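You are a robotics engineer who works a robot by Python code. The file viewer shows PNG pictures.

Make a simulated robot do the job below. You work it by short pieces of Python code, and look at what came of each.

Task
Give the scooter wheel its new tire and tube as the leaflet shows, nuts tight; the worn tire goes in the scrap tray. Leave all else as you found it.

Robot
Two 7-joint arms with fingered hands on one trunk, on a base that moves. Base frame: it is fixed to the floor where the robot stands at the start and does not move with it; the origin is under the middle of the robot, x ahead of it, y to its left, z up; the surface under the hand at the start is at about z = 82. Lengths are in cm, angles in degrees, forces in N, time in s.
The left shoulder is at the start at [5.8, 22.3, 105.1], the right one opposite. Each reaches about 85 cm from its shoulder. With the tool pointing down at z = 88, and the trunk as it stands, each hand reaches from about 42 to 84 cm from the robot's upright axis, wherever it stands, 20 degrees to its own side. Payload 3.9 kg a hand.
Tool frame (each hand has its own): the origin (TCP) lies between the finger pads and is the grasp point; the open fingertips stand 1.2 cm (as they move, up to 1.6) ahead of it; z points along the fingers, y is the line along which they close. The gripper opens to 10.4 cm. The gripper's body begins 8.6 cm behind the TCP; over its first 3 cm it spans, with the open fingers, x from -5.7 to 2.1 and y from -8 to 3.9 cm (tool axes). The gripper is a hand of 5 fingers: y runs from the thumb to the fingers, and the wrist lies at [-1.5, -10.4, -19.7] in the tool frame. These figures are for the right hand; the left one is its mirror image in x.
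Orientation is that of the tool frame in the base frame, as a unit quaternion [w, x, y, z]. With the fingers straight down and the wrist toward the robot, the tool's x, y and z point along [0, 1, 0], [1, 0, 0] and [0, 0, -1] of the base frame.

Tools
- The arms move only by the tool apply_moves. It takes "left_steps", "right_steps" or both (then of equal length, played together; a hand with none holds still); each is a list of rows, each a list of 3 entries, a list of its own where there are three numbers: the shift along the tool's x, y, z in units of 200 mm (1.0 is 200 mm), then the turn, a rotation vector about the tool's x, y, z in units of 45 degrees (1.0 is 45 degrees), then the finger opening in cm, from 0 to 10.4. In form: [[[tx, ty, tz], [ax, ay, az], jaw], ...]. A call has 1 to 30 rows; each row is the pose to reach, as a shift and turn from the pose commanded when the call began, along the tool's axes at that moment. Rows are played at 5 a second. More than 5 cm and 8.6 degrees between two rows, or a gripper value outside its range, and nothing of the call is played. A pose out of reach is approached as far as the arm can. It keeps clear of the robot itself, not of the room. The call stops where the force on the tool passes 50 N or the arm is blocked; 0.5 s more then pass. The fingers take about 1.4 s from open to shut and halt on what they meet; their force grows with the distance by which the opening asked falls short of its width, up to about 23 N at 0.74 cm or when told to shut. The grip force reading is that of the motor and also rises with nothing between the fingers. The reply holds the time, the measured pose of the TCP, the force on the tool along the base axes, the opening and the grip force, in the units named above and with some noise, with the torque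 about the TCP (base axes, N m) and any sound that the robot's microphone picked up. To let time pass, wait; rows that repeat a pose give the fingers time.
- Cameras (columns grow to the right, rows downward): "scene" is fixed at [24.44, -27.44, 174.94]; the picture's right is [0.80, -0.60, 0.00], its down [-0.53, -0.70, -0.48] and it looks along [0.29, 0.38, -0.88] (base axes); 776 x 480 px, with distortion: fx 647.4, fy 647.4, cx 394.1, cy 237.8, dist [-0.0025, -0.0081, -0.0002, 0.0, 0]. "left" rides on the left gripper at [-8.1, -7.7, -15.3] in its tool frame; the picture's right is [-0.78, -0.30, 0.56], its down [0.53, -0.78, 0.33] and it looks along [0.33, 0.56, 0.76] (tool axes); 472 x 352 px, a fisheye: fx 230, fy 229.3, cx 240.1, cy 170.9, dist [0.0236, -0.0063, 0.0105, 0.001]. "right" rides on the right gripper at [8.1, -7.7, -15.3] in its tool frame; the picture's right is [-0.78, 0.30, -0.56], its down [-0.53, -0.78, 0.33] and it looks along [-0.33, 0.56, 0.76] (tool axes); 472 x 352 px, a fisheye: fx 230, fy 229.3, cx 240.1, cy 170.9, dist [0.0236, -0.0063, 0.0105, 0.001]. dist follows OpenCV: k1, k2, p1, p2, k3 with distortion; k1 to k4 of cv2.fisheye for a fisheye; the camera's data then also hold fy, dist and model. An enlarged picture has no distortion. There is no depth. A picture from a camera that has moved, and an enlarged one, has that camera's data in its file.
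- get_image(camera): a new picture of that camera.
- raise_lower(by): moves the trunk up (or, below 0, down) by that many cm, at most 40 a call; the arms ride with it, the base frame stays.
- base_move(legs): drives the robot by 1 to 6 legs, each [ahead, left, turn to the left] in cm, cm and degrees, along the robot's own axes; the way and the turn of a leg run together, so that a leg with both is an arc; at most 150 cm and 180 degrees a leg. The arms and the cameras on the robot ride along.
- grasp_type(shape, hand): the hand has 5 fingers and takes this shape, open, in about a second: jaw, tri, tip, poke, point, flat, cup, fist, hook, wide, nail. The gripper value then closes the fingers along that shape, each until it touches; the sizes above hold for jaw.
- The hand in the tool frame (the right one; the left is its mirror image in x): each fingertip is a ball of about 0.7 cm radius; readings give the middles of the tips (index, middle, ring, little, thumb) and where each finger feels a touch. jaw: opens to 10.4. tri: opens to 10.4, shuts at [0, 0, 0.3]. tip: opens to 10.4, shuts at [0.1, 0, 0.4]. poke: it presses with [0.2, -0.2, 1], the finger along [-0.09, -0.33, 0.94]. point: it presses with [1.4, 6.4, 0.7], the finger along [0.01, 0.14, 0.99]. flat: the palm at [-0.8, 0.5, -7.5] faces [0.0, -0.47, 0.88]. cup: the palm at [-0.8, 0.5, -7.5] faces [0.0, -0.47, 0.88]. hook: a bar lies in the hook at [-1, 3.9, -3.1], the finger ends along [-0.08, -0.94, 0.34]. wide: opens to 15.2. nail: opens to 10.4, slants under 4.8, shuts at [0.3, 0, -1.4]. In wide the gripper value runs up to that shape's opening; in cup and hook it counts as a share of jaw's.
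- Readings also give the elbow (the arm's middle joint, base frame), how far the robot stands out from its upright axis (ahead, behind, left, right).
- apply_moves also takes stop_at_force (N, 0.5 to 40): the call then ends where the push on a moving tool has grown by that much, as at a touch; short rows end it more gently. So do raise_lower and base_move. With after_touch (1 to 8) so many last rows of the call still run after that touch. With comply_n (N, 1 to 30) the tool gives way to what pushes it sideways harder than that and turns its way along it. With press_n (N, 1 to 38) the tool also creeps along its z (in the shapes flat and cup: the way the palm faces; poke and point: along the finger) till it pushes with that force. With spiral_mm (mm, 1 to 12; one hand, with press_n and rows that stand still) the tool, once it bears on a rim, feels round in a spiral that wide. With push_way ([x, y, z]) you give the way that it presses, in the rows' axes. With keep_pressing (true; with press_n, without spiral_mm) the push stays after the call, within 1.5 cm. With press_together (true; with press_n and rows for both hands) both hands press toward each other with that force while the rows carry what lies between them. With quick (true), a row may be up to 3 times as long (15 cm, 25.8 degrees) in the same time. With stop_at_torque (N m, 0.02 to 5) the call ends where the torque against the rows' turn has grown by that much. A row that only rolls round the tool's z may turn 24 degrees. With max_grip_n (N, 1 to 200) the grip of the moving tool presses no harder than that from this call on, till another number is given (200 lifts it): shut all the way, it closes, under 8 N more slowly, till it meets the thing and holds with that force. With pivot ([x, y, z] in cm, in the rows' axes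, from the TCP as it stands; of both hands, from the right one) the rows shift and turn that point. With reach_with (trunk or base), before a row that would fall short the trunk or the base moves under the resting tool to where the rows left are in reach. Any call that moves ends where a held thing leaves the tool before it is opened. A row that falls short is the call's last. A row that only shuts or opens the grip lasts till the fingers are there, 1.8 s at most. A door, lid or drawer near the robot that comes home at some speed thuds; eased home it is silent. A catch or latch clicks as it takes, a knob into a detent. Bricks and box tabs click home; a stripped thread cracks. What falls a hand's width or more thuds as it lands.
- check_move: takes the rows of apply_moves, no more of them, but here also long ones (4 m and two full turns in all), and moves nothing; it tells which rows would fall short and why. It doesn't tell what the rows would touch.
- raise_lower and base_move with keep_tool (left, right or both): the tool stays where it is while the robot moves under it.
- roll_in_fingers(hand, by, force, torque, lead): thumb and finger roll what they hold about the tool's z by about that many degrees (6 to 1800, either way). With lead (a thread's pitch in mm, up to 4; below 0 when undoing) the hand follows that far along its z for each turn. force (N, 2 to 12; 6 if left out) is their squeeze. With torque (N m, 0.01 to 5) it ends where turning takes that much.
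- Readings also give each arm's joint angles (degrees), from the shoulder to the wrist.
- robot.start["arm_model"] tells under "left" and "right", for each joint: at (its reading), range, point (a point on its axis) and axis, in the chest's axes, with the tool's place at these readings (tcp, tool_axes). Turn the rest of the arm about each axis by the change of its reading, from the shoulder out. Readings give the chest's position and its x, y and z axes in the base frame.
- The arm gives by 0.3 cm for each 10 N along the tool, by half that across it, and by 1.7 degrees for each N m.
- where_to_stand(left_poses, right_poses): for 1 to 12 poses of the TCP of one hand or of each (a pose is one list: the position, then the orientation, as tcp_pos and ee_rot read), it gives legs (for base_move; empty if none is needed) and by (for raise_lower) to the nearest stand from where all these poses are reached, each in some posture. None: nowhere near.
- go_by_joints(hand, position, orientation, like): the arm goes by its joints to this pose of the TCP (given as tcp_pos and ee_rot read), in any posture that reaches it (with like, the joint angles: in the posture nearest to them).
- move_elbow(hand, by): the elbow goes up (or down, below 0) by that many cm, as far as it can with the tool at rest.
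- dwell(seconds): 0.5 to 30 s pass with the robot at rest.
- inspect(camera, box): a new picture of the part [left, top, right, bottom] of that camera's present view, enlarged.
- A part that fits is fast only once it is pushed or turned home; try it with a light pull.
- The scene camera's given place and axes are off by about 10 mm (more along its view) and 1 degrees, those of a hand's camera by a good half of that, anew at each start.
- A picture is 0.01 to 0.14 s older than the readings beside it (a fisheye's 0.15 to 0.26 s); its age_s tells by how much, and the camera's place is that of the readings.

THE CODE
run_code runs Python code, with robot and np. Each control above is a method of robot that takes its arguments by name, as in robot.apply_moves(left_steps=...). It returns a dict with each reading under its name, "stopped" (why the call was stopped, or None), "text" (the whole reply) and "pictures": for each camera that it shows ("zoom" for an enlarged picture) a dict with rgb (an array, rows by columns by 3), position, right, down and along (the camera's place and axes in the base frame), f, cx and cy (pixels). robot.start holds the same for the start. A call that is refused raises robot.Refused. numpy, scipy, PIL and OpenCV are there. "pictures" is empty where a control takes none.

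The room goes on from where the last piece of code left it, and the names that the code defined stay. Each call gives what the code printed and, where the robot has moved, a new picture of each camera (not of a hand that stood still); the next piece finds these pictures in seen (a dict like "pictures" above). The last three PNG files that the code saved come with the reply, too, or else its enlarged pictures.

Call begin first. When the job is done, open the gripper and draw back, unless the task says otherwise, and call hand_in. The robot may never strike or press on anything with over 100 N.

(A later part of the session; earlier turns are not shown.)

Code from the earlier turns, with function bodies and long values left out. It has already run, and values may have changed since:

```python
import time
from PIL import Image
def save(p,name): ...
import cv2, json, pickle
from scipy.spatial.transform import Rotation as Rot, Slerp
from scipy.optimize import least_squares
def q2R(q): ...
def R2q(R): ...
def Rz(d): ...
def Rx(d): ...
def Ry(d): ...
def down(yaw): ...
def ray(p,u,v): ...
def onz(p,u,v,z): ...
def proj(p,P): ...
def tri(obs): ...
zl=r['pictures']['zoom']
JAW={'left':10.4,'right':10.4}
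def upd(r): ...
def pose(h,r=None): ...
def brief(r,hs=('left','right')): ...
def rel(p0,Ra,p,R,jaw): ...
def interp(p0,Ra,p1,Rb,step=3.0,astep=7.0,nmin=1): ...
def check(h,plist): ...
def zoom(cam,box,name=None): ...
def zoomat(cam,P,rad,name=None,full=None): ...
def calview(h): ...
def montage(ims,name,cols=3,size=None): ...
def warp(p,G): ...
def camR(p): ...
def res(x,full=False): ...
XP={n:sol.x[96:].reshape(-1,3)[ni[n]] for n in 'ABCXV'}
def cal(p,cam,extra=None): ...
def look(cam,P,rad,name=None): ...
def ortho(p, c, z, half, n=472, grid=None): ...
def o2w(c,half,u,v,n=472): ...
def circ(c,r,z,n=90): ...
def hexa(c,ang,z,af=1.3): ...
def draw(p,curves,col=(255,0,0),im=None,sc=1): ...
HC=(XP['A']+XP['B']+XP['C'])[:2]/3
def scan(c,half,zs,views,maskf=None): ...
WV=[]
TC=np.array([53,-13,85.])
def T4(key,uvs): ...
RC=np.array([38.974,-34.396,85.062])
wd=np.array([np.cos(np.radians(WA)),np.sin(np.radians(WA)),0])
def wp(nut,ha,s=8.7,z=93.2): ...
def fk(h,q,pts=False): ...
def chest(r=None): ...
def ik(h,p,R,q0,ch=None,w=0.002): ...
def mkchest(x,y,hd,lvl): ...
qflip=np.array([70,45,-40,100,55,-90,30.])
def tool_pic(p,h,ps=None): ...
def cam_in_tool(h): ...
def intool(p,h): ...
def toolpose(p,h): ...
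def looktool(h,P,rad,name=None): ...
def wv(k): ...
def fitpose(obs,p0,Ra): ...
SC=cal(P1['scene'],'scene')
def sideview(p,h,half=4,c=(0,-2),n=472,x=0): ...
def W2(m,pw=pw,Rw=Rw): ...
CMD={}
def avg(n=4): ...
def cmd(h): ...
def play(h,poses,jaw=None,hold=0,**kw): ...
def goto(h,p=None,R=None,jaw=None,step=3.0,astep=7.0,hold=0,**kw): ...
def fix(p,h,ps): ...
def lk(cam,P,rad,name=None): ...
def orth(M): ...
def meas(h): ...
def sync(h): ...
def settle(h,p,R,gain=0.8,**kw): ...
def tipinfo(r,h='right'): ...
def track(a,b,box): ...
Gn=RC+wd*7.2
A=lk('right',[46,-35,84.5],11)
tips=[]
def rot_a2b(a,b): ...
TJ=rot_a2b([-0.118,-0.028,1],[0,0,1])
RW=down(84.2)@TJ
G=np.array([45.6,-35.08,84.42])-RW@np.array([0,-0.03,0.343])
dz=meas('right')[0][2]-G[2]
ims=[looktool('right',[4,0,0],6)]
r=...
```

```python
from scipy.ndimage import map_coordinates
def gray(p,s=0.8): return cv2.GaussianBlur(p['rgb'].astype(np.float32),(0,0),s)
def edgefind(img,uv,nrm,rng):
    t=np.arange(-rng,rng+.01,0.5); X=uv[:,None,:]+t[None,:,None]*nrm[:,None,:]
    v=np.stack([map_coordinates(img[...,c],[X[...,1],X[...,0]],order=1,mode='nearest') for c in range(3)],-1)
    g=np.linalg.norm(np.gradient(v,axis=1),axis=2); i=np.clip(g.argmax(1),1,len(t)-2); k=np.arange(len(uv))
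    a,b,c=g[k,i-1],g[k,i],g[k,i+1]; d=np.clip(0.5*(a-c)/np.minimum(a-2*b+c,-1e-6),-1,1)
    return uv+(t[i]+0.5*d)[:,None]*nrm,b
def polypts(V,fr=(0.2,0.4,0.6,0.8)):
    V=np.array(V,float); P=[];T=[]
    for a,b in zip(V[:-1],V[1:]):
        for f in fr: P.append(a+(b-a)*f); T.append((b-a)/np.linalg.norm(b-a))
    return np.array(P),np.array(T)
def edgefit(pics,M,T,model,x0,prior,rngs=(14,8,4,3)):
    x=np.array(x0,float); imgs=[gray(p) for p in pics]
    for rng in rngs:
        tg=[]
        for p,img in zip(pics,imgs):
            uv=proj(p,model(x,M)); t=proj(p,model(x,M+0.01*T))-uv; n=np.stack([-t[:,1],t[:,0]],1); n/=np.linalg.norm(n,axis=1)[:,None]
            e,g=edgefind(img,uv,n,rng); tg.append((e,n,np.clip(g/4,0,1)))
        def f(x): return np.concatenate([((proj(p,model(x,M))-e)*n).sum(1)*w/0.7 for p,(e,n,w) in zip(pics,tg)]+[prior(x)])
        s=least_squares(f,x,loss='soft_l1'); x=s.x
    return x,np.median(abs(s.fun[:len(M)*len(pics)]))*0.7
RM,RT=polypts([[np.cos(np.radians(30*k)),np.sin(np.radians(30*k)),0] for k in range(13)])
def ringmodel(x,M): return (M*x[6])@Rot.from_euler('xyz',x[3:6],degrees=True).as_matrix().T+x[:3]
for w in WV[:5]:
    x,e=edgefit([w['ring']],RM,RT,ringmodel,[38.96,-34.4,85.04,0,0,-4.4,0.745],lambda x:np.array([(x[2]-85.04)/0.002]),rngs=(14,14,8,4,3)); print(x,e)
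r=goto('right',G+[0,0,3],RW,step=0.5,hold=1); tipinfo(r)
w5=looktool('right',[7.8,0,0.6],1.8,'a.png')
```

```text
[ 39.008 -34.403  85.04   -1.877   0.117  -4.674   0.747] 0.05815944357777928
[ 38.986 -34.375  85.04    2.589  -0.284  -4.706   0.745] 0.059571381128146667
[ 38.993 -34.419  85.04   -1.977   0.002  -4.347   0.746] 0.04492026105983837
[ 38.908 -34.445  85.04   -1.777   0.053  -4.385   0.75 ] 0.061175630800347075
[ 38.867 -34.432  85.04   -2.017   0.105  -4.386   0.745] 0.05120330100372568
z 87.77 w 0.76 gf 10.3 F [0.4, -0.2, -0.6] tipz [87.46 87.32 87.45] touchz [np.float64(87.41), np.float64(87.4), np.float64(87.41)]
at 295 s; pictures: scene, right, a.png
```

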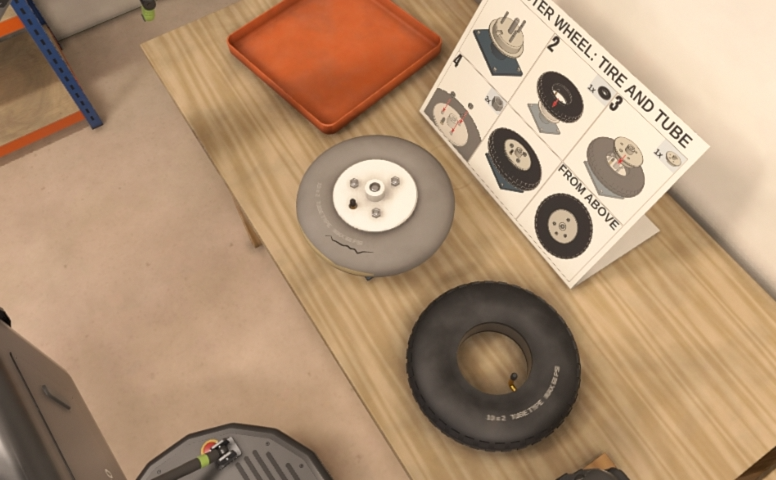

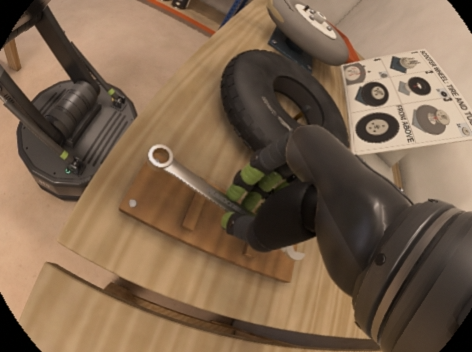

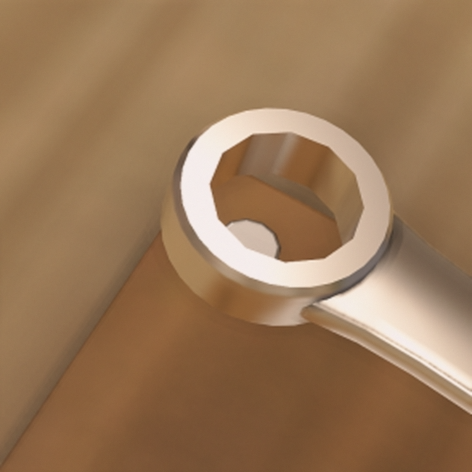

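```python
RV=down(90)@TJ
WX={'x':np.array([-7.8,0.3,0.3,0,0,-3,0.7455])}
def ringfit(show=None,x0=None,multi=False):
    x0=WX['x'] if x0 is None else x0
    pic=looktool('right',RV.T@x0[:3],1.8); v=fix(pic,'right',(np.zeros(3),RV))
    pr=lambda x:np.array([(x[6]-0.7455)/0.0005,(x[3]-x0[3])/20,(x[4]-x0[4])/20])
    best=None
    starts=[(0,0)] if not multi else [(a,b) for a in (-.5,-.25,0,.25,.5) for b in (-.5,-.25,0,.25,.5)]
    for a,b in starts:
        x,e=edgefit([v],RM,RT,ringmodel,x0+np.array([a,b,0,0,0,0,0]),pr,rngs=(14,12,8,4,3))
        if best is None or e<best[1]: best=(x,e)
        if e<0.09: break
    x,e=best
    if e>0.15 and not multi: return ringfit(show,x0,True)
    if e<0.2: WX['x']=x
    Rr=Rot.from_euler('xyz',x[3:6],degrees=True).as_matrix()
    print('ring in hand',x[:6],'err %.2f'%e,'shank mid at grip',x[:3]+Rr@np.array([-x[0],0,-0.55]))
    WX['im']=draw(v,[ringmodel(x,np.array([[np.cos(np.radians(30*k)),np.sin(np.radians(30*k)),0] for k in range(13)]))])
    if show: Image.fromarray(WX['im']).save(show)
    return x
def ringT():
    x=WX['x']; return RV.T@x[:3],RV.T@Rot.from_euler('xyz',x[3:6],degrees=True).as_matrix()
def tool4ring(p,ha,pitch=0):
    pr,Rr=ringT(); R=Rz(ha)@Ry(-pitch)@Rr.T; return np.array(p,float)-R@pr,R
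ringfit('a.png')
r=goto('right',[45.6,-33,97],RW,step=1.0,hold=1); tipinfo(r)
ringfit('b.png')
print('leg',onz(SC,257,246,0),'edge',onz(SC,412,479,82.3),onz(SC,141,44,82.3),'base front',onz(SC,330,478,25))
```

```text
ring in hand [-7.676  0.754  0.417 -0.812  0.555 -6.021] err 0.06 shank mid at grip [-0.049 -0.058 -0.207]
z 96.99 w 0.86 gf 10.3 F [-0.4, -0.4, -0.5] tipz [96.67 96.55 96.72] touchz [np.float64(96.7), np.float64(96.59), np.float64(96.73)] 
ring in hand [-7.688  0.704  0.418 -0.668  1.085 -5.538] err 0.05 shank mid at grip [-0.048 -0.043 -0.278]
leg [46.271 70.593  0.   ] edge [ 33.728 -18.958  82.3  ] [41.513 76.322 82.3  ] base front [25.358 -2.421 25.   ]
at 303 s; pictures: scene, right, a.png, b.png
```

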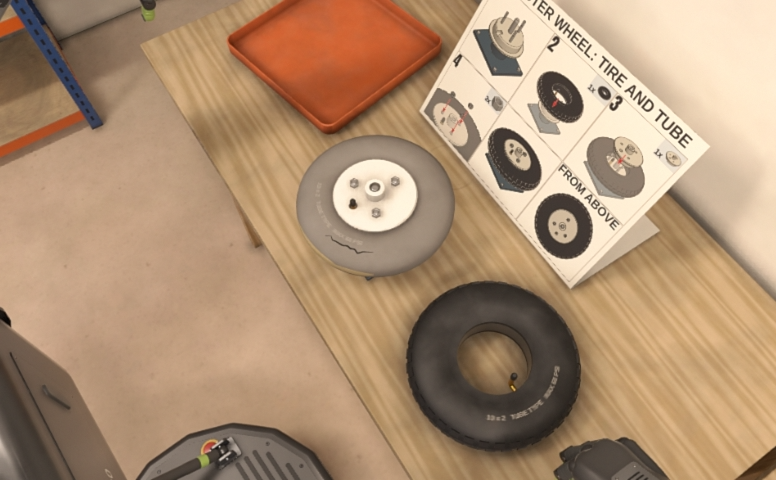

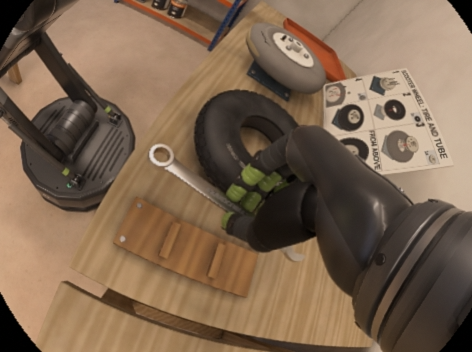

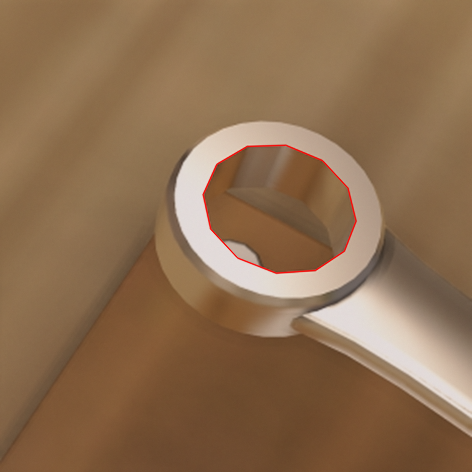

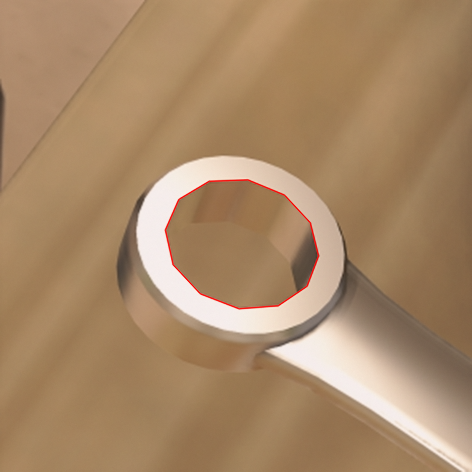

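```python
sw=look('scene',[53.6,15.6,91],13); 
def smooth(p,P): return p
wr=lk('right',[53.6,15.6,90],14)
def tireprof(rz,c,z0):
    return [circ(c,r_,z0+z_) for r_,z_ in rz]
# crack points
L0=cal(zl,'left'); S0=sw
montage([cv2.resize(wr['rgb'],None,fx=1.5,fy=1.5),sw],'a.png',2)
t=look('right',TC,14); 
montage([draw(t,[circ([52.4,-13.7],11.6,84.9),circ([52.4,-13.7],5.2,87.3),circ([52.4,-13.7],8.6,87.6)],sc=2)],'b.png',1)
def reach(ch,poses,q0,h='right'):
    out=[];q=q0
    for p,R in poses:
        q,e=ik(h,p,R,q,ch); out.append((np.round(q).astype(int).tolist(),round(e,1)))
    return out
for ch in [(8,12,0,12),(8,20,0,12),(8,20,0,18),(10,30,0,15)]:
    print(ch)
    for n,has in dict(B=[-64,-94,-124],A=[-64,-34,-4,26],C=[26,56,86]).items():
        print('  ',n,reach(mkchest(*ch),[tool4ring([*XP[n][:2],93.4],ha) for ha in has],qflip))
```

```text
(8, 12, 0, 12)
   B [([53, 34, -52, 112, 48, -77, 31], np.float64(0.0)), ([48, 28, -53, 125, 25, -100, 64], np.float64(0.0)), ([80, 23, -91, 125, 43, -112, 125], np.float64(0.0))]
   A [([58, 26, -53, 98, 48, -74, 26], np.float64(0.0)), ([62, 16, -49, 75, 70, -74, -18], np.float64(0.0)), ([73, 0, -46, 40, 81, -86, -60], np.float64(0.0)), ([85, -16, -55, 7, 90, -95, -96], np.float64(2.8))]
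   C [([81, -20, -35, 12, 70, -98, -90], np.float64(0.0)), ([86, -20, -90, 19, 121, -101, -107], np.float64(3.4)), ([87, -20, -90, 33, 114, -109, -123], np.float64(5.0))]
(8, 20, 0, 12)
   B [([49, 46, -46, 114, 57, -72, 23], np.float64(0.0)), ([42, 42, -44, 129, 33, -92, 59], np.float64(0.0)), ([68, 39, -78, 133, 35, -112, 110], np.float64(0.0))]
   A [([54, 36, -48, 101, 56, -72, 18], np.float64(0.0)), ([60, 26, -45, 77, 76, -76, -25], np.float64(0.0)), ([70, 11, -45, 48, 84, -90, -62], np.float64(0.0)), ([85, -9, -62, 7, 97, -101, -102], np.float64(1.1))]
   C [([71, -3, -42, 41, 79, -104, -81], np.float64(0.0)), ([84, -20, -62, 8, 90, -112, -117], np.float64(0.2)), ([91, -20, -111, 25, 132, -112, -133], np.float64(0.5))]
(8, 20, 0, 18)
   B [([41, 44, -50, 106, 53, -62, 19], np.float64(0.0)), ([31, 41, -46, 121, 25, -82, 56], np.float64(0.0)), ([28, 28, -50, 126, 4, -110, 80], np.float64(0.0))]
   A [([47, 34, -51, 92, 53, -63, 14], np.float64(0.0)), ([54, 23, -47, 67, 75, -70, -33], np.float64(0.0)), ([67, 4, -46, 28, 83, -85, -76], np.float64(0.0)), ([76, -8, -59, 7, 91, -94, -106], np.float64(3.3))]
   C [([72, -13, -36, 11, 68, -97, -101], np.float64(0.1)), ([74, -20, -46, 7, 69, -107, -122], np.float64(2.3)), ([76, -20, -90, 20, 103, -112, -137], np.float64(2.3))]
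(10, 30, 0, 15)
   B [([38, 61, -42, 112, 69, -58, 9], np.float64(0.0)), ([27, 62, -35, 129, 40, -71, 53], np.float64(0.0)), ([26, 49, -39, 138, 19, -104, 82], np.float64(0.0))]
   A [([44, 49, -42, 100, 65, -64, 6], np.float64(0.0)), ([53, 37, -42, 77, 83, -75, -36], np.float64(0.0)), ([64, 22, -45, 52, 89, -92, -69], np.float64(0.0)), ([75, 5, -51, 23, 86, -106, -103], np.float64(0.0))]
   C [([62, 11, -43, 55, 83, -107, -83], np.float64(0.0)), ([72, 5, -66, 47, 97, -112, -105], np.float64(0.0)), ([81, 3, -91, 54, 111, -112, -124], np.float64(0.0))]
at 307 s; pictures: a.png, b.png
```

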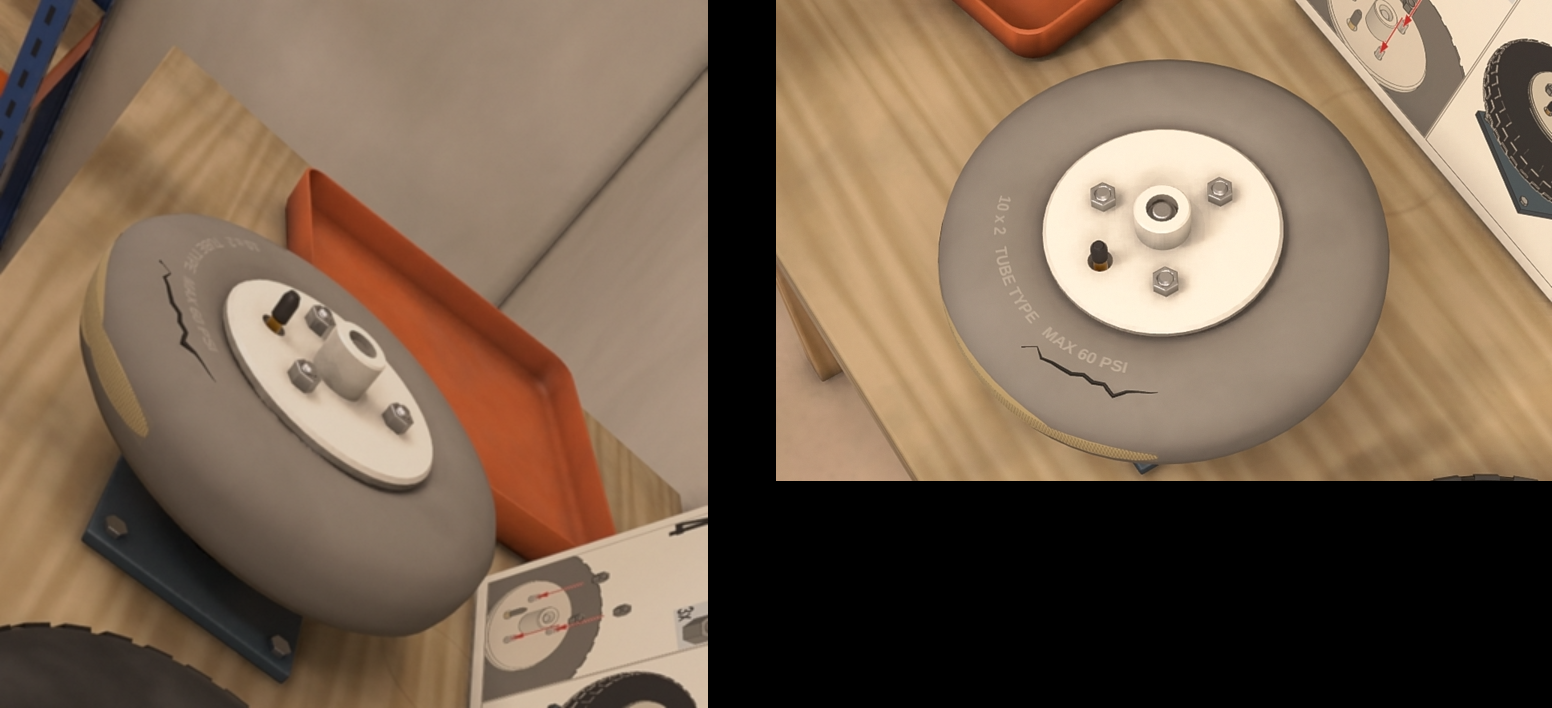

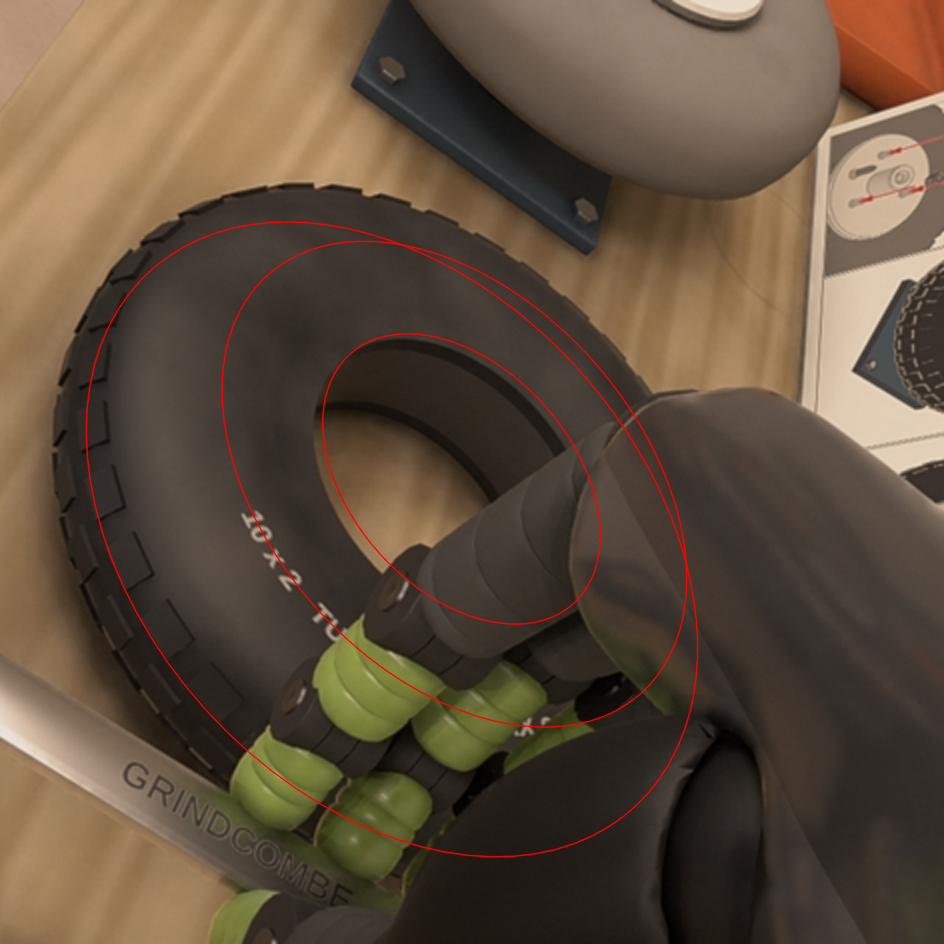

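```python
for a,b in [((166,275),(1036,346)),((187,330),(1103,387)),((184,343),(1113,397)),((214,381),(1157,393))]:
    X,e=tri([(wr,a[0]/1.5,a[1]/1.5),(sw,b[0]-776,b[1])]); print(X,np.linalg.norm(X[:2]-HC),e)
print('rack foot',onz(SC,96,126,0))
r=goto('left',[40,24,114],down(0)); brief(r,['left'])
r=upd(robot.raise_lower(by=3)); brief(r); print(r['trunk travel left (down, up)'])
r=upd(robot.base_move(legs=[[10,30,0]])); brief(r); print(r['robot x, y, heading'],r['stands out'],r['chest position'])
sync('left');sync('right'); ringfit('a.png')
```

```text
[44.029 13.906 92.082] 9.731065872869838 [0.14, 0.14]
[45.409  9.705 92.478] 10.104484142652035 [0.01, 0.01]
[45.515  9.023 92.277] 10.43465857953101 [0.02, 0.02]
[47.339  7.836 92.294] 9.986508845920598 [0.1, 0.1]
rack foot [ 27.189 143.314   0.   ]
left pos [ 40.07  23.88 114.03] z [ 0.     0.003 -1.   ] yaw -0.2 F [0.4, -0.1, -0.5] T [0.01, 0.01, -0.01] w 9.6 gf 0.1 J [88.3, 59.0, -49.7, 126.7, 76.2, -104.7, 58.6]
t 311.1 stopped None ['right_touch: [[0.62, 0.64, 0.42], [-1.1, 0.49, 0.25], [-2.71, 0.34, 0.04], -, [-0.04, -0.72, 0.39]]']
left pos [ 40.14  24.07 117.07] z [ 0.  0. -1.] yaw -0.2 F [-0.4, 0.3, 0.4] T [-0.02, -0.01, -0.04] w 9.6 gf 0.0 J [78.3, 53.7, -38.4, 125.7, 71.6, -111.4, 55.6]
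right pos [ 45.74 -32.94 100.  ] z [-0.11   0.038 -0.993] yaw 84.2 F [0.9, 0.0, -0.8] T [0.0, -0.01, -0.02] w 0.64 gf 10.1 J [51.1, 47.6, -23.4, 77.9, 95.1, -106.2, -60.7]
t 312.4 stopped None ['right_touch: [[0.53, 0.76, 0.44], [-1.13, 0.46, 0.29], [-2.71, 0.35, 0.02], -, [0.02, -0.69, 0.39]]']
[-32.3, 6.8]
left pos [ 50.    54.17 117.11] z [ 0.  0. -1.] yaw -0.2 F [-1.2, -0.7, -0.1] T [-0.03, -0.01, -0.02] w 9.6 gf 0.1 J [78.4, 53.7, -38.4, 125.7, 71.7, -111.4, 55.6]
right pos [55.58 -2.95 99.88] z [-0.116  0.034 -0.993] yaw 84.2 F [0.7, 0.3, 0.2] T [0.01, 0.02, -0.02] w 0.64 gf 9.8 J [51.4, 47.5, -23.6, 77.7, 95.0, -106.3, -60.5]
t 315.3 stopped None ['right_touch: [[0.58, 0.75, 0.38], [-1.11, 0.56, 0.21], [-2.89, 0.54, 0.03], -, [-0.02, -0.74, 0.3]]']
[9.78, 29.9, -0.0] [53.2, 35.2, 55.8, 53.3] [7.7, 30.05, 120.91]
ring in hand [-7.675  0.306  0.428 -0.064  0.911 -3.481] err 0.08 shank mid at grip [-0.024 -0.16  -0.244]
at 317 s; pictures: scene, right, left, a.png
```

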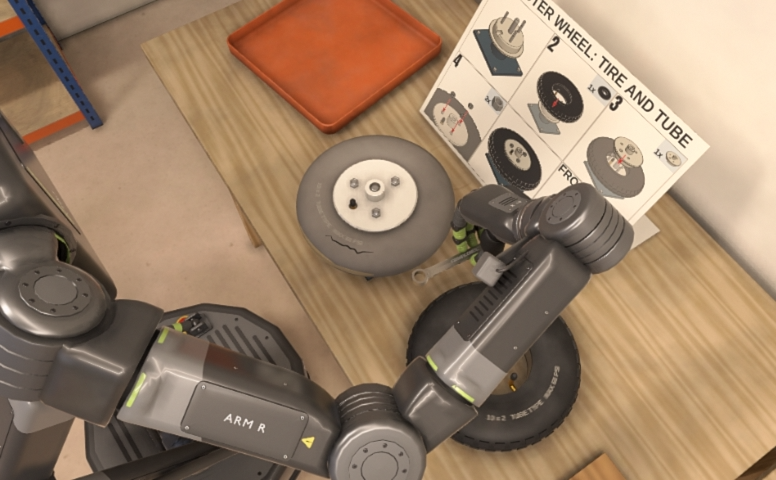

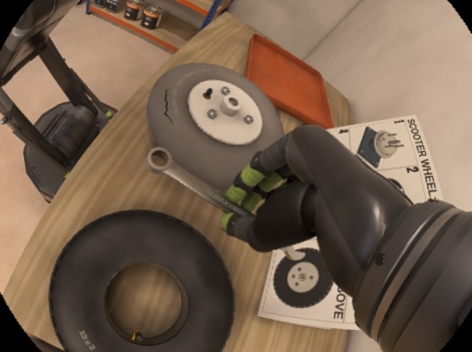

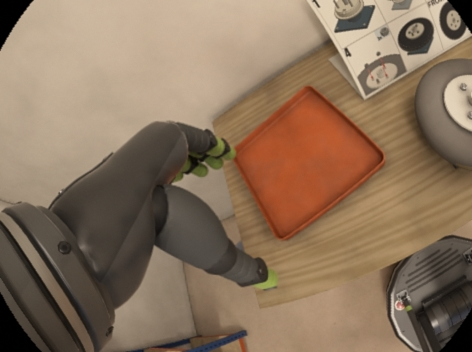

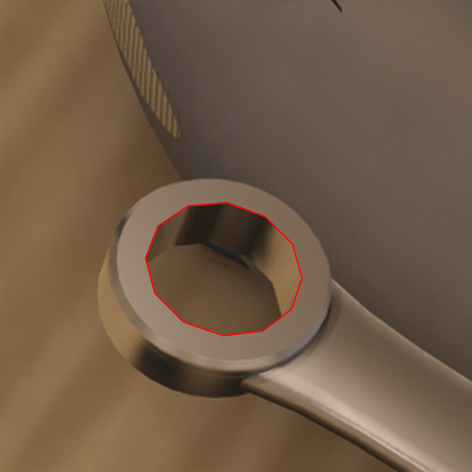

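```python
NUT={k:XP[k][:2].copy() for k in 'ABC'}; NANG={k:-4.4 for k in 'ABC'}
def ring_world():
    P,R=meas('right'); pr,Rr=ringT(); Rw_=R@Rr
    return P+R@pr,np.degrees(np.arctan2(Rw_[1,0],Rw_[0,0])),np.degrees(np.arcsin(Rw_[2,0])),np.degrees(np.arcsin(Rw_[2,1]))
def shownut(k,cams=('right','left'),rad=2.2,name='a.png',extra=[]):
    ims=[]
    for c in cams:
        p=look(c,[*NUT[k],93.3],rad); ims.append(draw(p,[hexa(NUT[k],NANG[k],93.0),np.array([[*NUT[k],93.1]])]))
    montage(ims+extra,name,len(ims+extra))
r=goto('right',*tool4ring([52,6,99],-60,3),step=2,astep=6); 
r=goto('right',*tool4ring([*NUT['B'],97],-94.4,3),step=2,astep=6,hold=2); brief(r,['right'])
r=goto('left',[48,40,106],down(-20),jaw=3,hold=1); brief(r,['left'])
ringfit(); print(ring_world())
shownut('B',rad=4,extra=[WX['im']])
```

```text
right pos [51.24  4.88 97.18] z [ 0.027  0.047 -0.999] yaw -0.8 F [0.6, 0.8, 0.2] T [0.04, 0.0, -0.03] w 0.52 gf 10.3 J [28.8, 54.7, -25.4, 132.0, 41.2, -88.7, 49.1]
t 323.3 stopped None ['right_touch: [[0.57, 0.66, 0.3], [-1.19, 0.54, 0.36], [-2.76, 0.38, 0.08], -, [0.04, -0.68, 0.38]]']
left pos [ 47.75  39.78 105.85] z [ 0.  0. -1.] yaw -20.0 F [-0.1, 0.1, -0.5] T [-0.01, -0.01, -0.01] w 2.84 gf 0.0 J [75.6, 42.7, -62.2, 134.0, 59.3, -94.4, 61.6]
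t 325.6 stopped None ['right_touch: [[0.67, 0.72, 0.41], [-1.11, 0.5, 0.47], [-2.72, 0.43, 0.02], -, [0.09, -0.75, 0.42]]']
ring in hand [ -7.466  -0.332   2.348 -22.98    7.661   4.746] err 0.24 shank mid at grip [-0.142  0.061  0.851]
(array([51.607, 12.462, 97.018]), np.float64(-94.32438948558821), np.float64(3.1132972075002927), np.float64(0.2233488487146138))
at 326 s; pictures: scene, right, left, a.png
```

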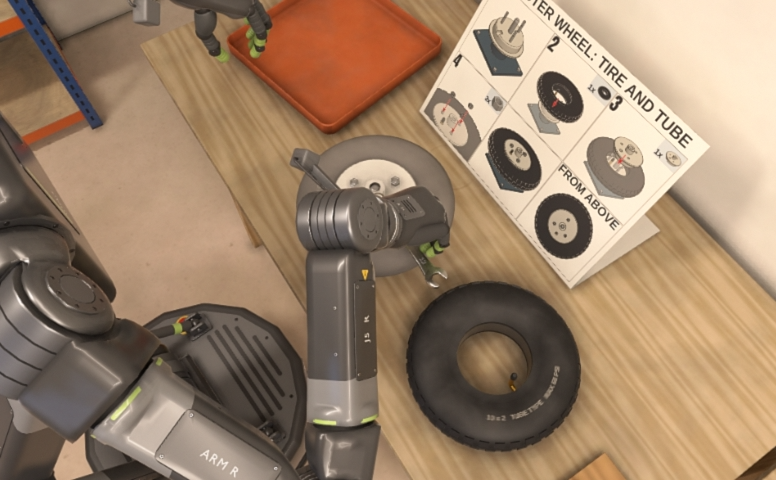

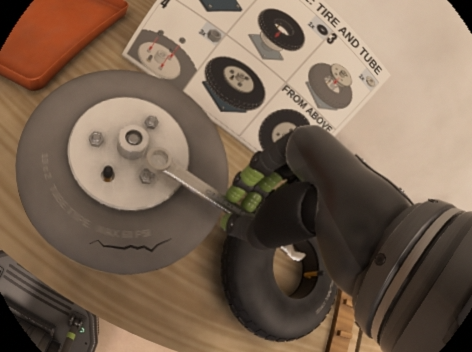

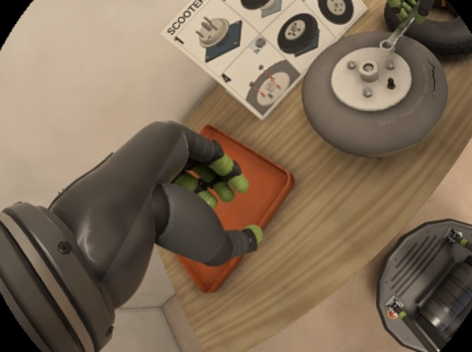

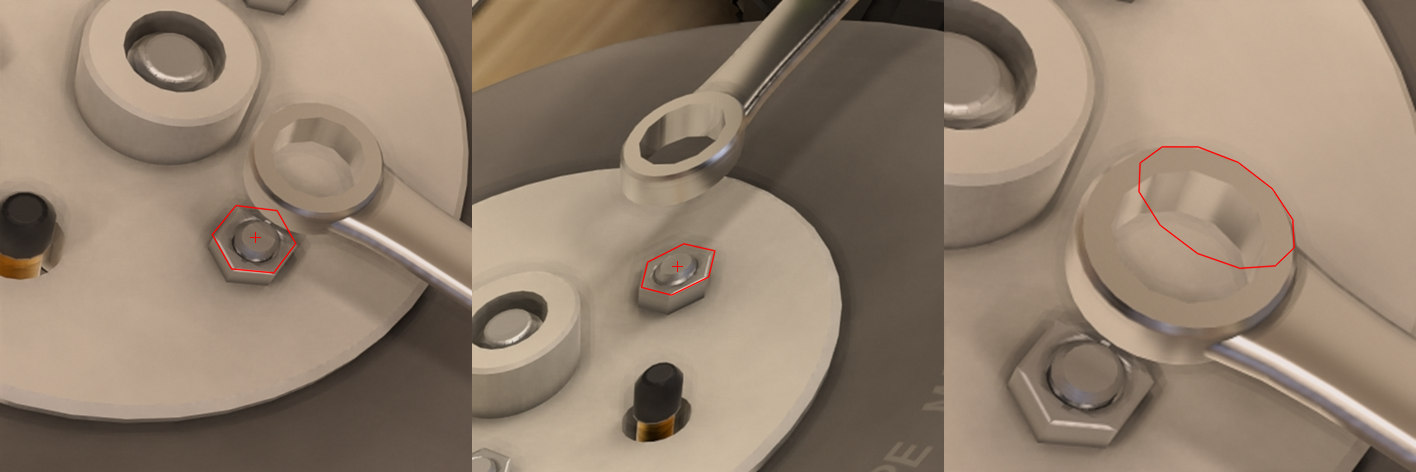

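```python
def topic_v(p,ps):
    # picture of another camera expressed in the virtual frame of the right hand
    P,R=ps; M=RV@R.T; q=dict(p); q['position']=M@(np.array(p['position'])-P)
    for k in ('right','down','along'): q[k]=M@np.array(p[k])
    return q
def enh(p):
    q=dict(p); a=p['rgb'].astype(np.float32); m=cv2.GaussianBlur(a,(0,0),12); s=np.sqrt(cv2.GaussianBlur((a-m)**2,(0,0),8).mean(2,keepdims=True))
    q['rgb']=np.clip(128+45*(a-m)/(s+3),0,255).astype(np.uint8); return q
pr_=looktool('right',RV.T@WX['x'][:3],1.8); pl_=look('left',ring_world()[0],1.8)
montage([cv2.resize(enh(p)['rgb'],None,fx=2,fy=2,interpolation=cv2.INTER_CUBIC) for p in (pr_,pl_)],'a.png',2)
montage([looktool('right',[1,0,0],4),look('left',pose('right')[0],5)],'b.png',2)
```

```text
at 326 s; pictures: a.png, b.png
```

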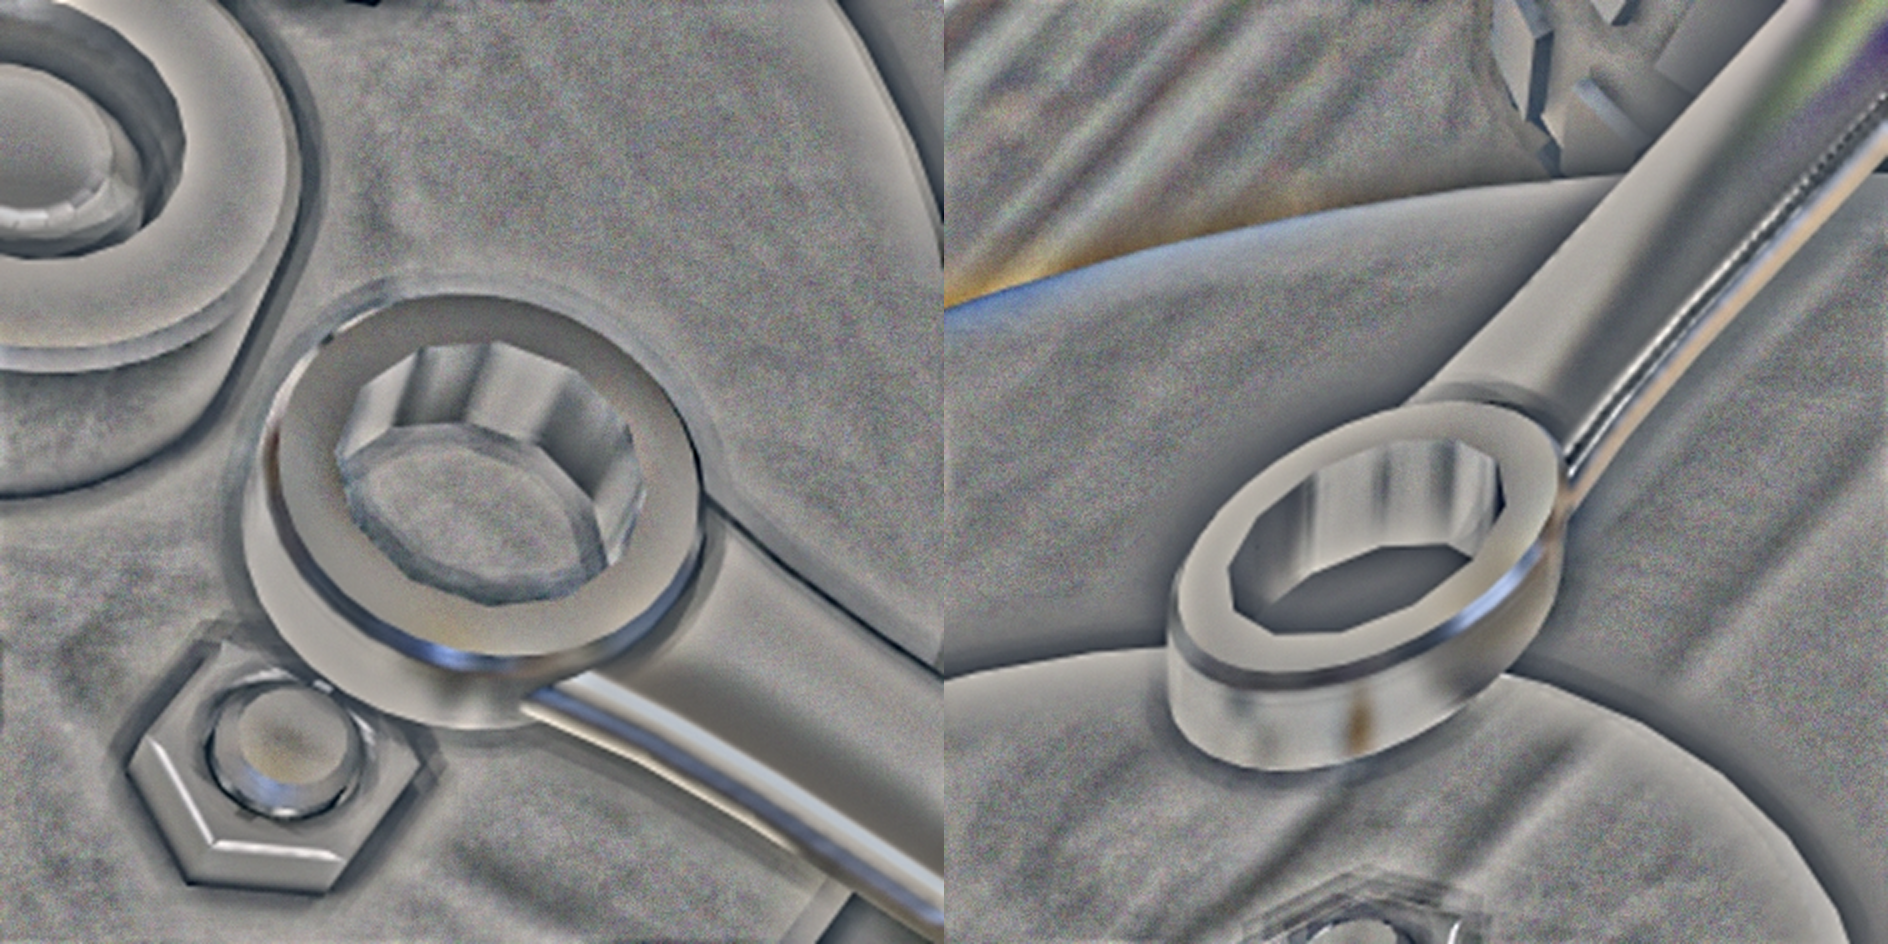

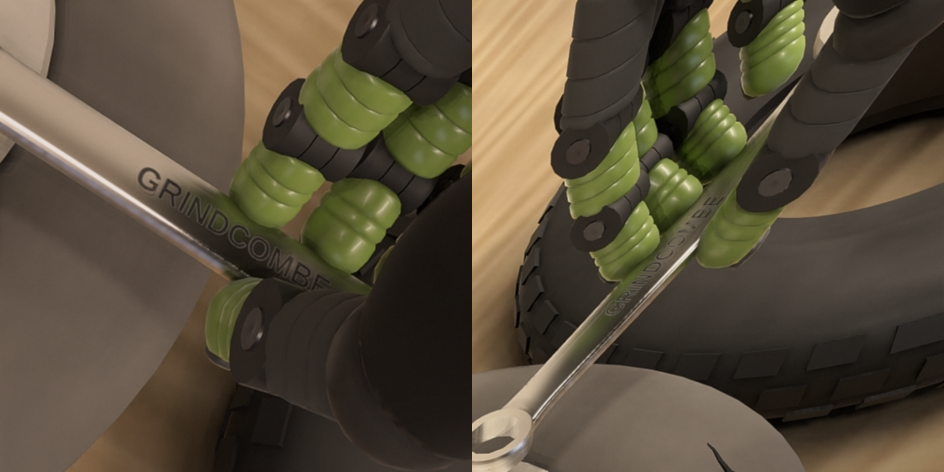

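```python
from scipy.optimize import minimize
CM,CTn=polypts([[1.0/0.7455*np.cos(a),1.0/0.7455*np.sin(a),0] for a in np.linspace(0,2*np.pi,37)],fr=(0.5,))
def pin(p,X):
    d=X-p['position']; z=d@p['along']; return np.stack([p['cx']+p['f']*(d@p['right'])/z,p['cy']+p['f']*(d@p['down'])/z],-1)
def gradmaps(p,s):
    a=cv2.GaussianBlur(enh(p)['rgb'].astype(np.float32).mean(2),(0,0),1.0); gx=cv2.Sobel(a,cv2.CV_32F,1,0)/8; gy=cv2.Sobel(a,cv2.CV_32F,0,1)/8
    m=np.hypot(gx,gy)+1e-6; w=np.minimum(m,10)/10
    return cv2.GaussianBlur(w*(gx*gx-gy*gy)/m**2,(0,0),s),cv2.GaussianBlur(w*2*gx*gy/m**2,(0,0),s)
def escore(p,gm,X,XT):
    uv=pin(p,X); t=pin(p,XT)-uv; t/=np.linalg.norm(t,axis=-1,keepdims=True); nx,ny=-t[...,1],t[...,0]
    c=map_coordinates(gm[0],[uv[...,1],uv[...,0]],order=1); s=map_coordinates(gm[1],[uv[...,1],uv[...,0]],order=1)
    return (c*(nx*nx-ny*ny)+s*2*nx*ny).mean(-1)
MM=np.vstack([RM,CM]); MT=np.vstack([RT,CTn])
def ringfit(show=None,left=False,quiet=False):
    x0=WX['x'].copy(); pic=looktool('right',RV.T@x0[:3],2.0); v=fix(pic,'right',(np.zeros(3),RV)); pics=[v]
    gm=gradmaps(v,2.5); g=np.arange(-0.8,0.81,0.04); best=(-9,)
    off=np.stack(list(np.meshgrid(g,g))+[np.zeros((len(g),len(g)))],-1).reshape(-1,1,3)
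    for dr in (-12,-6,0,6,12):
        for dy in (-5,0,5):
            x=x0+[0,0,0,dr,0,dy,0]; sc=escore(v,gm,ringmodel(x,MM)+off,ringmodel(x,MM+0.01*MT)+off); i=sc.argmax()
            if sc[i]>best[0]: best=(sc[i],x+np.r_[off[i,0],0,0,0,0])
    x=best[1]; sca=np.array([.05,.05,.15,3,3,3])
    for s in (2.5,1.0):
        gm=gradmaps(v,s); f=lambda y:-escore(v,gm,ringmodel(np.r_[x[:6]+y*sca,x[6]],MM),ringmodel(np.r_[x[:6]+y*sca,x[6]],MM+0.01*MT))
        o=minimize(f,np.zeros(6),method='Powell',options=dict(xtol=1e-2,ftol=1e-4),bounds=[(-6,6)]*6); x=np.r_[x[:6]+o.x*sca,x[6]]
    pr=lambda x:np.array([(x[6]-0.7455)/0.0005])
    x,e=edgefit([enh(v)],RM,RT,ringmodel,x,pr,rngs=(4,3,2))
    Rr=Rot.from_euler('xyz',x[3:6],degrees=True).as_matrix()
    ok=e<0.35 and -o.fun>0.3
    if ok: WX['x']=x
    if not quiet or not ok: print('ring in hand',x[:6],'err %.2f score %.2f'%(e,-o.fun),'shank mid at grip',x[:3]+Rr@np.array([-x[0],0,-0.6]),'' if ok else 'BAD FIT')
    poly=np.array([[np.cos(np.radians(30*k)),np.sin(np.radians(30*k)),0] for k in range(13)])
    WX['im']=draw(v,[ringmodel(x,poly)]); WX['ok']=ok
    if left:
        l=topic_v(look('left',ring_world()[0],2.0),meas('right')); WX['iml']=draw(l,[ringmodel(x,poly)])
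    if show: montage([WX['im']]+([WX['iml']] if left else []),show,2)
    return x
t0=time.time(); ringfit('a.png',left=True); print(time.time()-t0, ring_world())
```

```text
ring in hand [-7.736  0.66  -0.333  2.692 -7.785 -2.917] err 0.45 score 0.21 shank mid at grip [0.001 0.294 0.121] BAD FIT
13.711034297943115 (array([51.607, 12.462, 97.018]), np.float64(-94.32438948558821), np.float64(3.1132972075002927), np.float64(0.2233488487146138))
at 326 s; pictures: a.png
```

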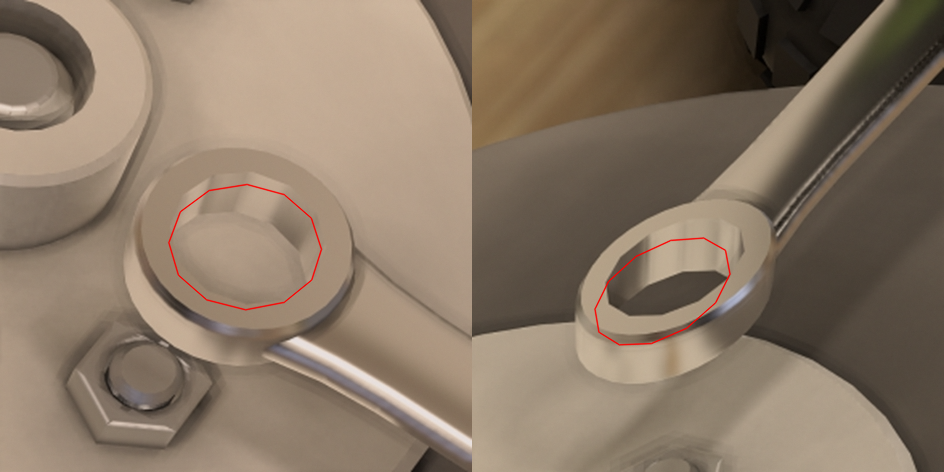

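```python
vr=[(623,551),(645,490),(629,424),(573,370),(494,342),(415,348),(356,391),(337,457),(358,524),(420,578),(495,605),(569,595)]
vl=[(1466,439),(1403,442),(1328,469),(1262,513),(1228,566),(1233,611),(1275,635),(1341,632),(1415,602),(1475,555),(1506,504),(1502,461)]
v=fix(pr_,'right',(np.zeros(3),RV)); l=topic_v(pl_,meas('right'))
m=lambda k:[0.7455*np.cos(np.radians(30*k)),0.7455*np.sin(np.radians(30*k)),0]
oR_=[(v,m(k),(a/2-.25,b/2-.25),1) for k,(a,b) in enumerate(vr)]; oL_=[(l,m(k),((a-944)/2-.25,b/2-.25),1) for k,(a,b) in enumerate(vl)]
for o in (oR_,oL_,oR_+oL_):
    p_,R_,e=fitpose(o,WX['x'][:3],np.eye(3)); print(p_,Rot.from_matrix(R_).as_euler('xyz',degrees=True),e)
xt=np.r_[p_,Rot.from_matrix(R_).as_euler('xyz',degrees=True),0.7455]
gm=gradmaps(v,1.0)
print(escore(v,gm,ringmodel(xt,RM),ringmodel(xt,RM+0.01*RT)))
for rr__ in (0.96,0.98,1.0,1.02,1.04,1.06): print(rr__,escore(v,gm,ringmodel(xt,CM*rr__),ringmodel(xt,CM*rr__+0.01*CTn)))
```

```text
[-7.7    0.428  0.278] [-0.848  1.394 -2.058] 0.012367066482868483
[-8.098  0.215  0.595] [-2.32   0.722 -6.655] 0.013774619412045467
[-7.713  0.498  0.128] [ 0.915 -0.616 -3.931] 0.025243371179601983
0.43248763457407796
0.96 0.10364059937052236
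0.98 0.19944768865966866
1.0 0.5251515767571815
1.02 0.68956428236751
1.04 0.4921936166485741
1.06 0.43003681826746326
at 326 s; pictures: none, as the robot has not moved
```

```python
CM,CTn=polypts([[1.022/0.7455*np.cos(a),1.022/0.7455*np.sin(a),0] for a in np.linspace(0,2*np.pi,37)],fr=(0.5,))
MM=np.vstack([RM[::2],CM]); MT=np.vstack([RT[::2],CTn])
def ringfit(show=None,left=False,quiet=False):
    x0=WX['x'].copy(); pic=looktool('right',RV.T@x0[:3],2.0); v=fix(pic,'right',(np.zeros(3),RV))
    g1=gradmaps(v,1.8); g2=gradmaps(v,1.0); g=np.arange(-0.7,0.71,0.035); cands=[]
    off=np.stack(list(np.meshgrid(g,g))+[np.zeros((len(g),len(g)))],-1).reshape(-1,1,3)
    for dr in (0,-7,7):
        for dz in (-0.35,0,0.35):
            x=x0+[0,-0.45*dz,dz,dr,0,0,0]; sc=escore(v,g1,ringmodel(x,MM)+off,ringmodel(x,MM+0.01*MT)+off); i=sc.argmax()
            cands.append((sc[i],x+np.r_[off[i,0],0,0,0,0]))
    cands.sort(key=lambda c:-c[0]); best=None
    ev=enh(v); pr=lambda x:np.array([(x[6]-0.7455)/0.0005,(x[4]-x0[4])/5,(x[3]-x0[3])/10])
    for sc,x in cands[:3]:
        x,e=edgefit([ev],MM,MT,ringmodel,x,pr,rngs=(5,3,2)); s=escore(v,g2,ringmodel(x,MM),ringmodel(x,MM+0.01*MT))
        if best is None or s>best[0]: best=(s,x,e)
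        if s>0.55: break
    s,x,e=best
    Rr=Rot.from_euler('xyz',x[3:6],degrees=True).as_matrix(); ok=s>0.4
    if ok: WX['x']=x
    if not quiet or not ok: print('ring in hand',x[:6],'err %.2f score %.2f'%(e,s),'shank mid at grip',x[:3]+Rr@np.array([-x[0],0,-0.6]),'' if ok else 'BAD FIT')
    poly=np.array([[np.cos(np.radians(30*k)),np.sin(np.radians(30*k)),0] for k in range(13)])
    WX['im']=draw(v,[ringmodel(x,poly)]); WX['ok']=ok
    if left:
        l=topic_v(look('left',ring_world()[0],2.0),meas('right')); WX['iml']=draw(l,[ringmodel(x,poly)])
    if show: montage([WX['im']]+([WX['iml']] if left else []),show,2)
    return x
t0=time.time(); ringfit('b.png',left=True); print(time.time()-t0, ring_world())
if WX['ok']:
    r=goto('right',*tool4ring([*NUT['B'],94.5],-94.4,3),step=0.8,hold=2); tipinfo(r)
    ringfit(); print(ring_world()); shownut('B',extra=[WX['im']])
```

```text
ring in hand [-7.714  0.504  0.151  1.526  0.309 -0.975] err 0.46 score 0.71 shank mid at grip [-0.004  0.389 -0.491] 
9.602005243301392 (array([51.806, 12.478, 96.739]), np.float64(-91.81711005468918), np.float64(3.7237986314912295), np.float64(1.6332764897354273))
z 94.79 w 0.53 gf 10.0 F [-0.2, 0.0, -0.2] tipz [94.46 94.26 94.41] touchz [np.float64(94.45), np.float64(94.31), np.float64(94.4)] 
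ring in hand [-7.739  0.542  0.184  0.741 -0.014 -2.315] err 0.42 score 0.75 shank mid at grip [-0.006  0.237 -0.414] 
(array([51.619, 12.613, 94.502]), np.float64(-95.79605797498283), np.float64(3.4351669327658048), np.float64(-0.35616052130069314))
at 328 s; pictures: scene, right, b.png, a.png
```

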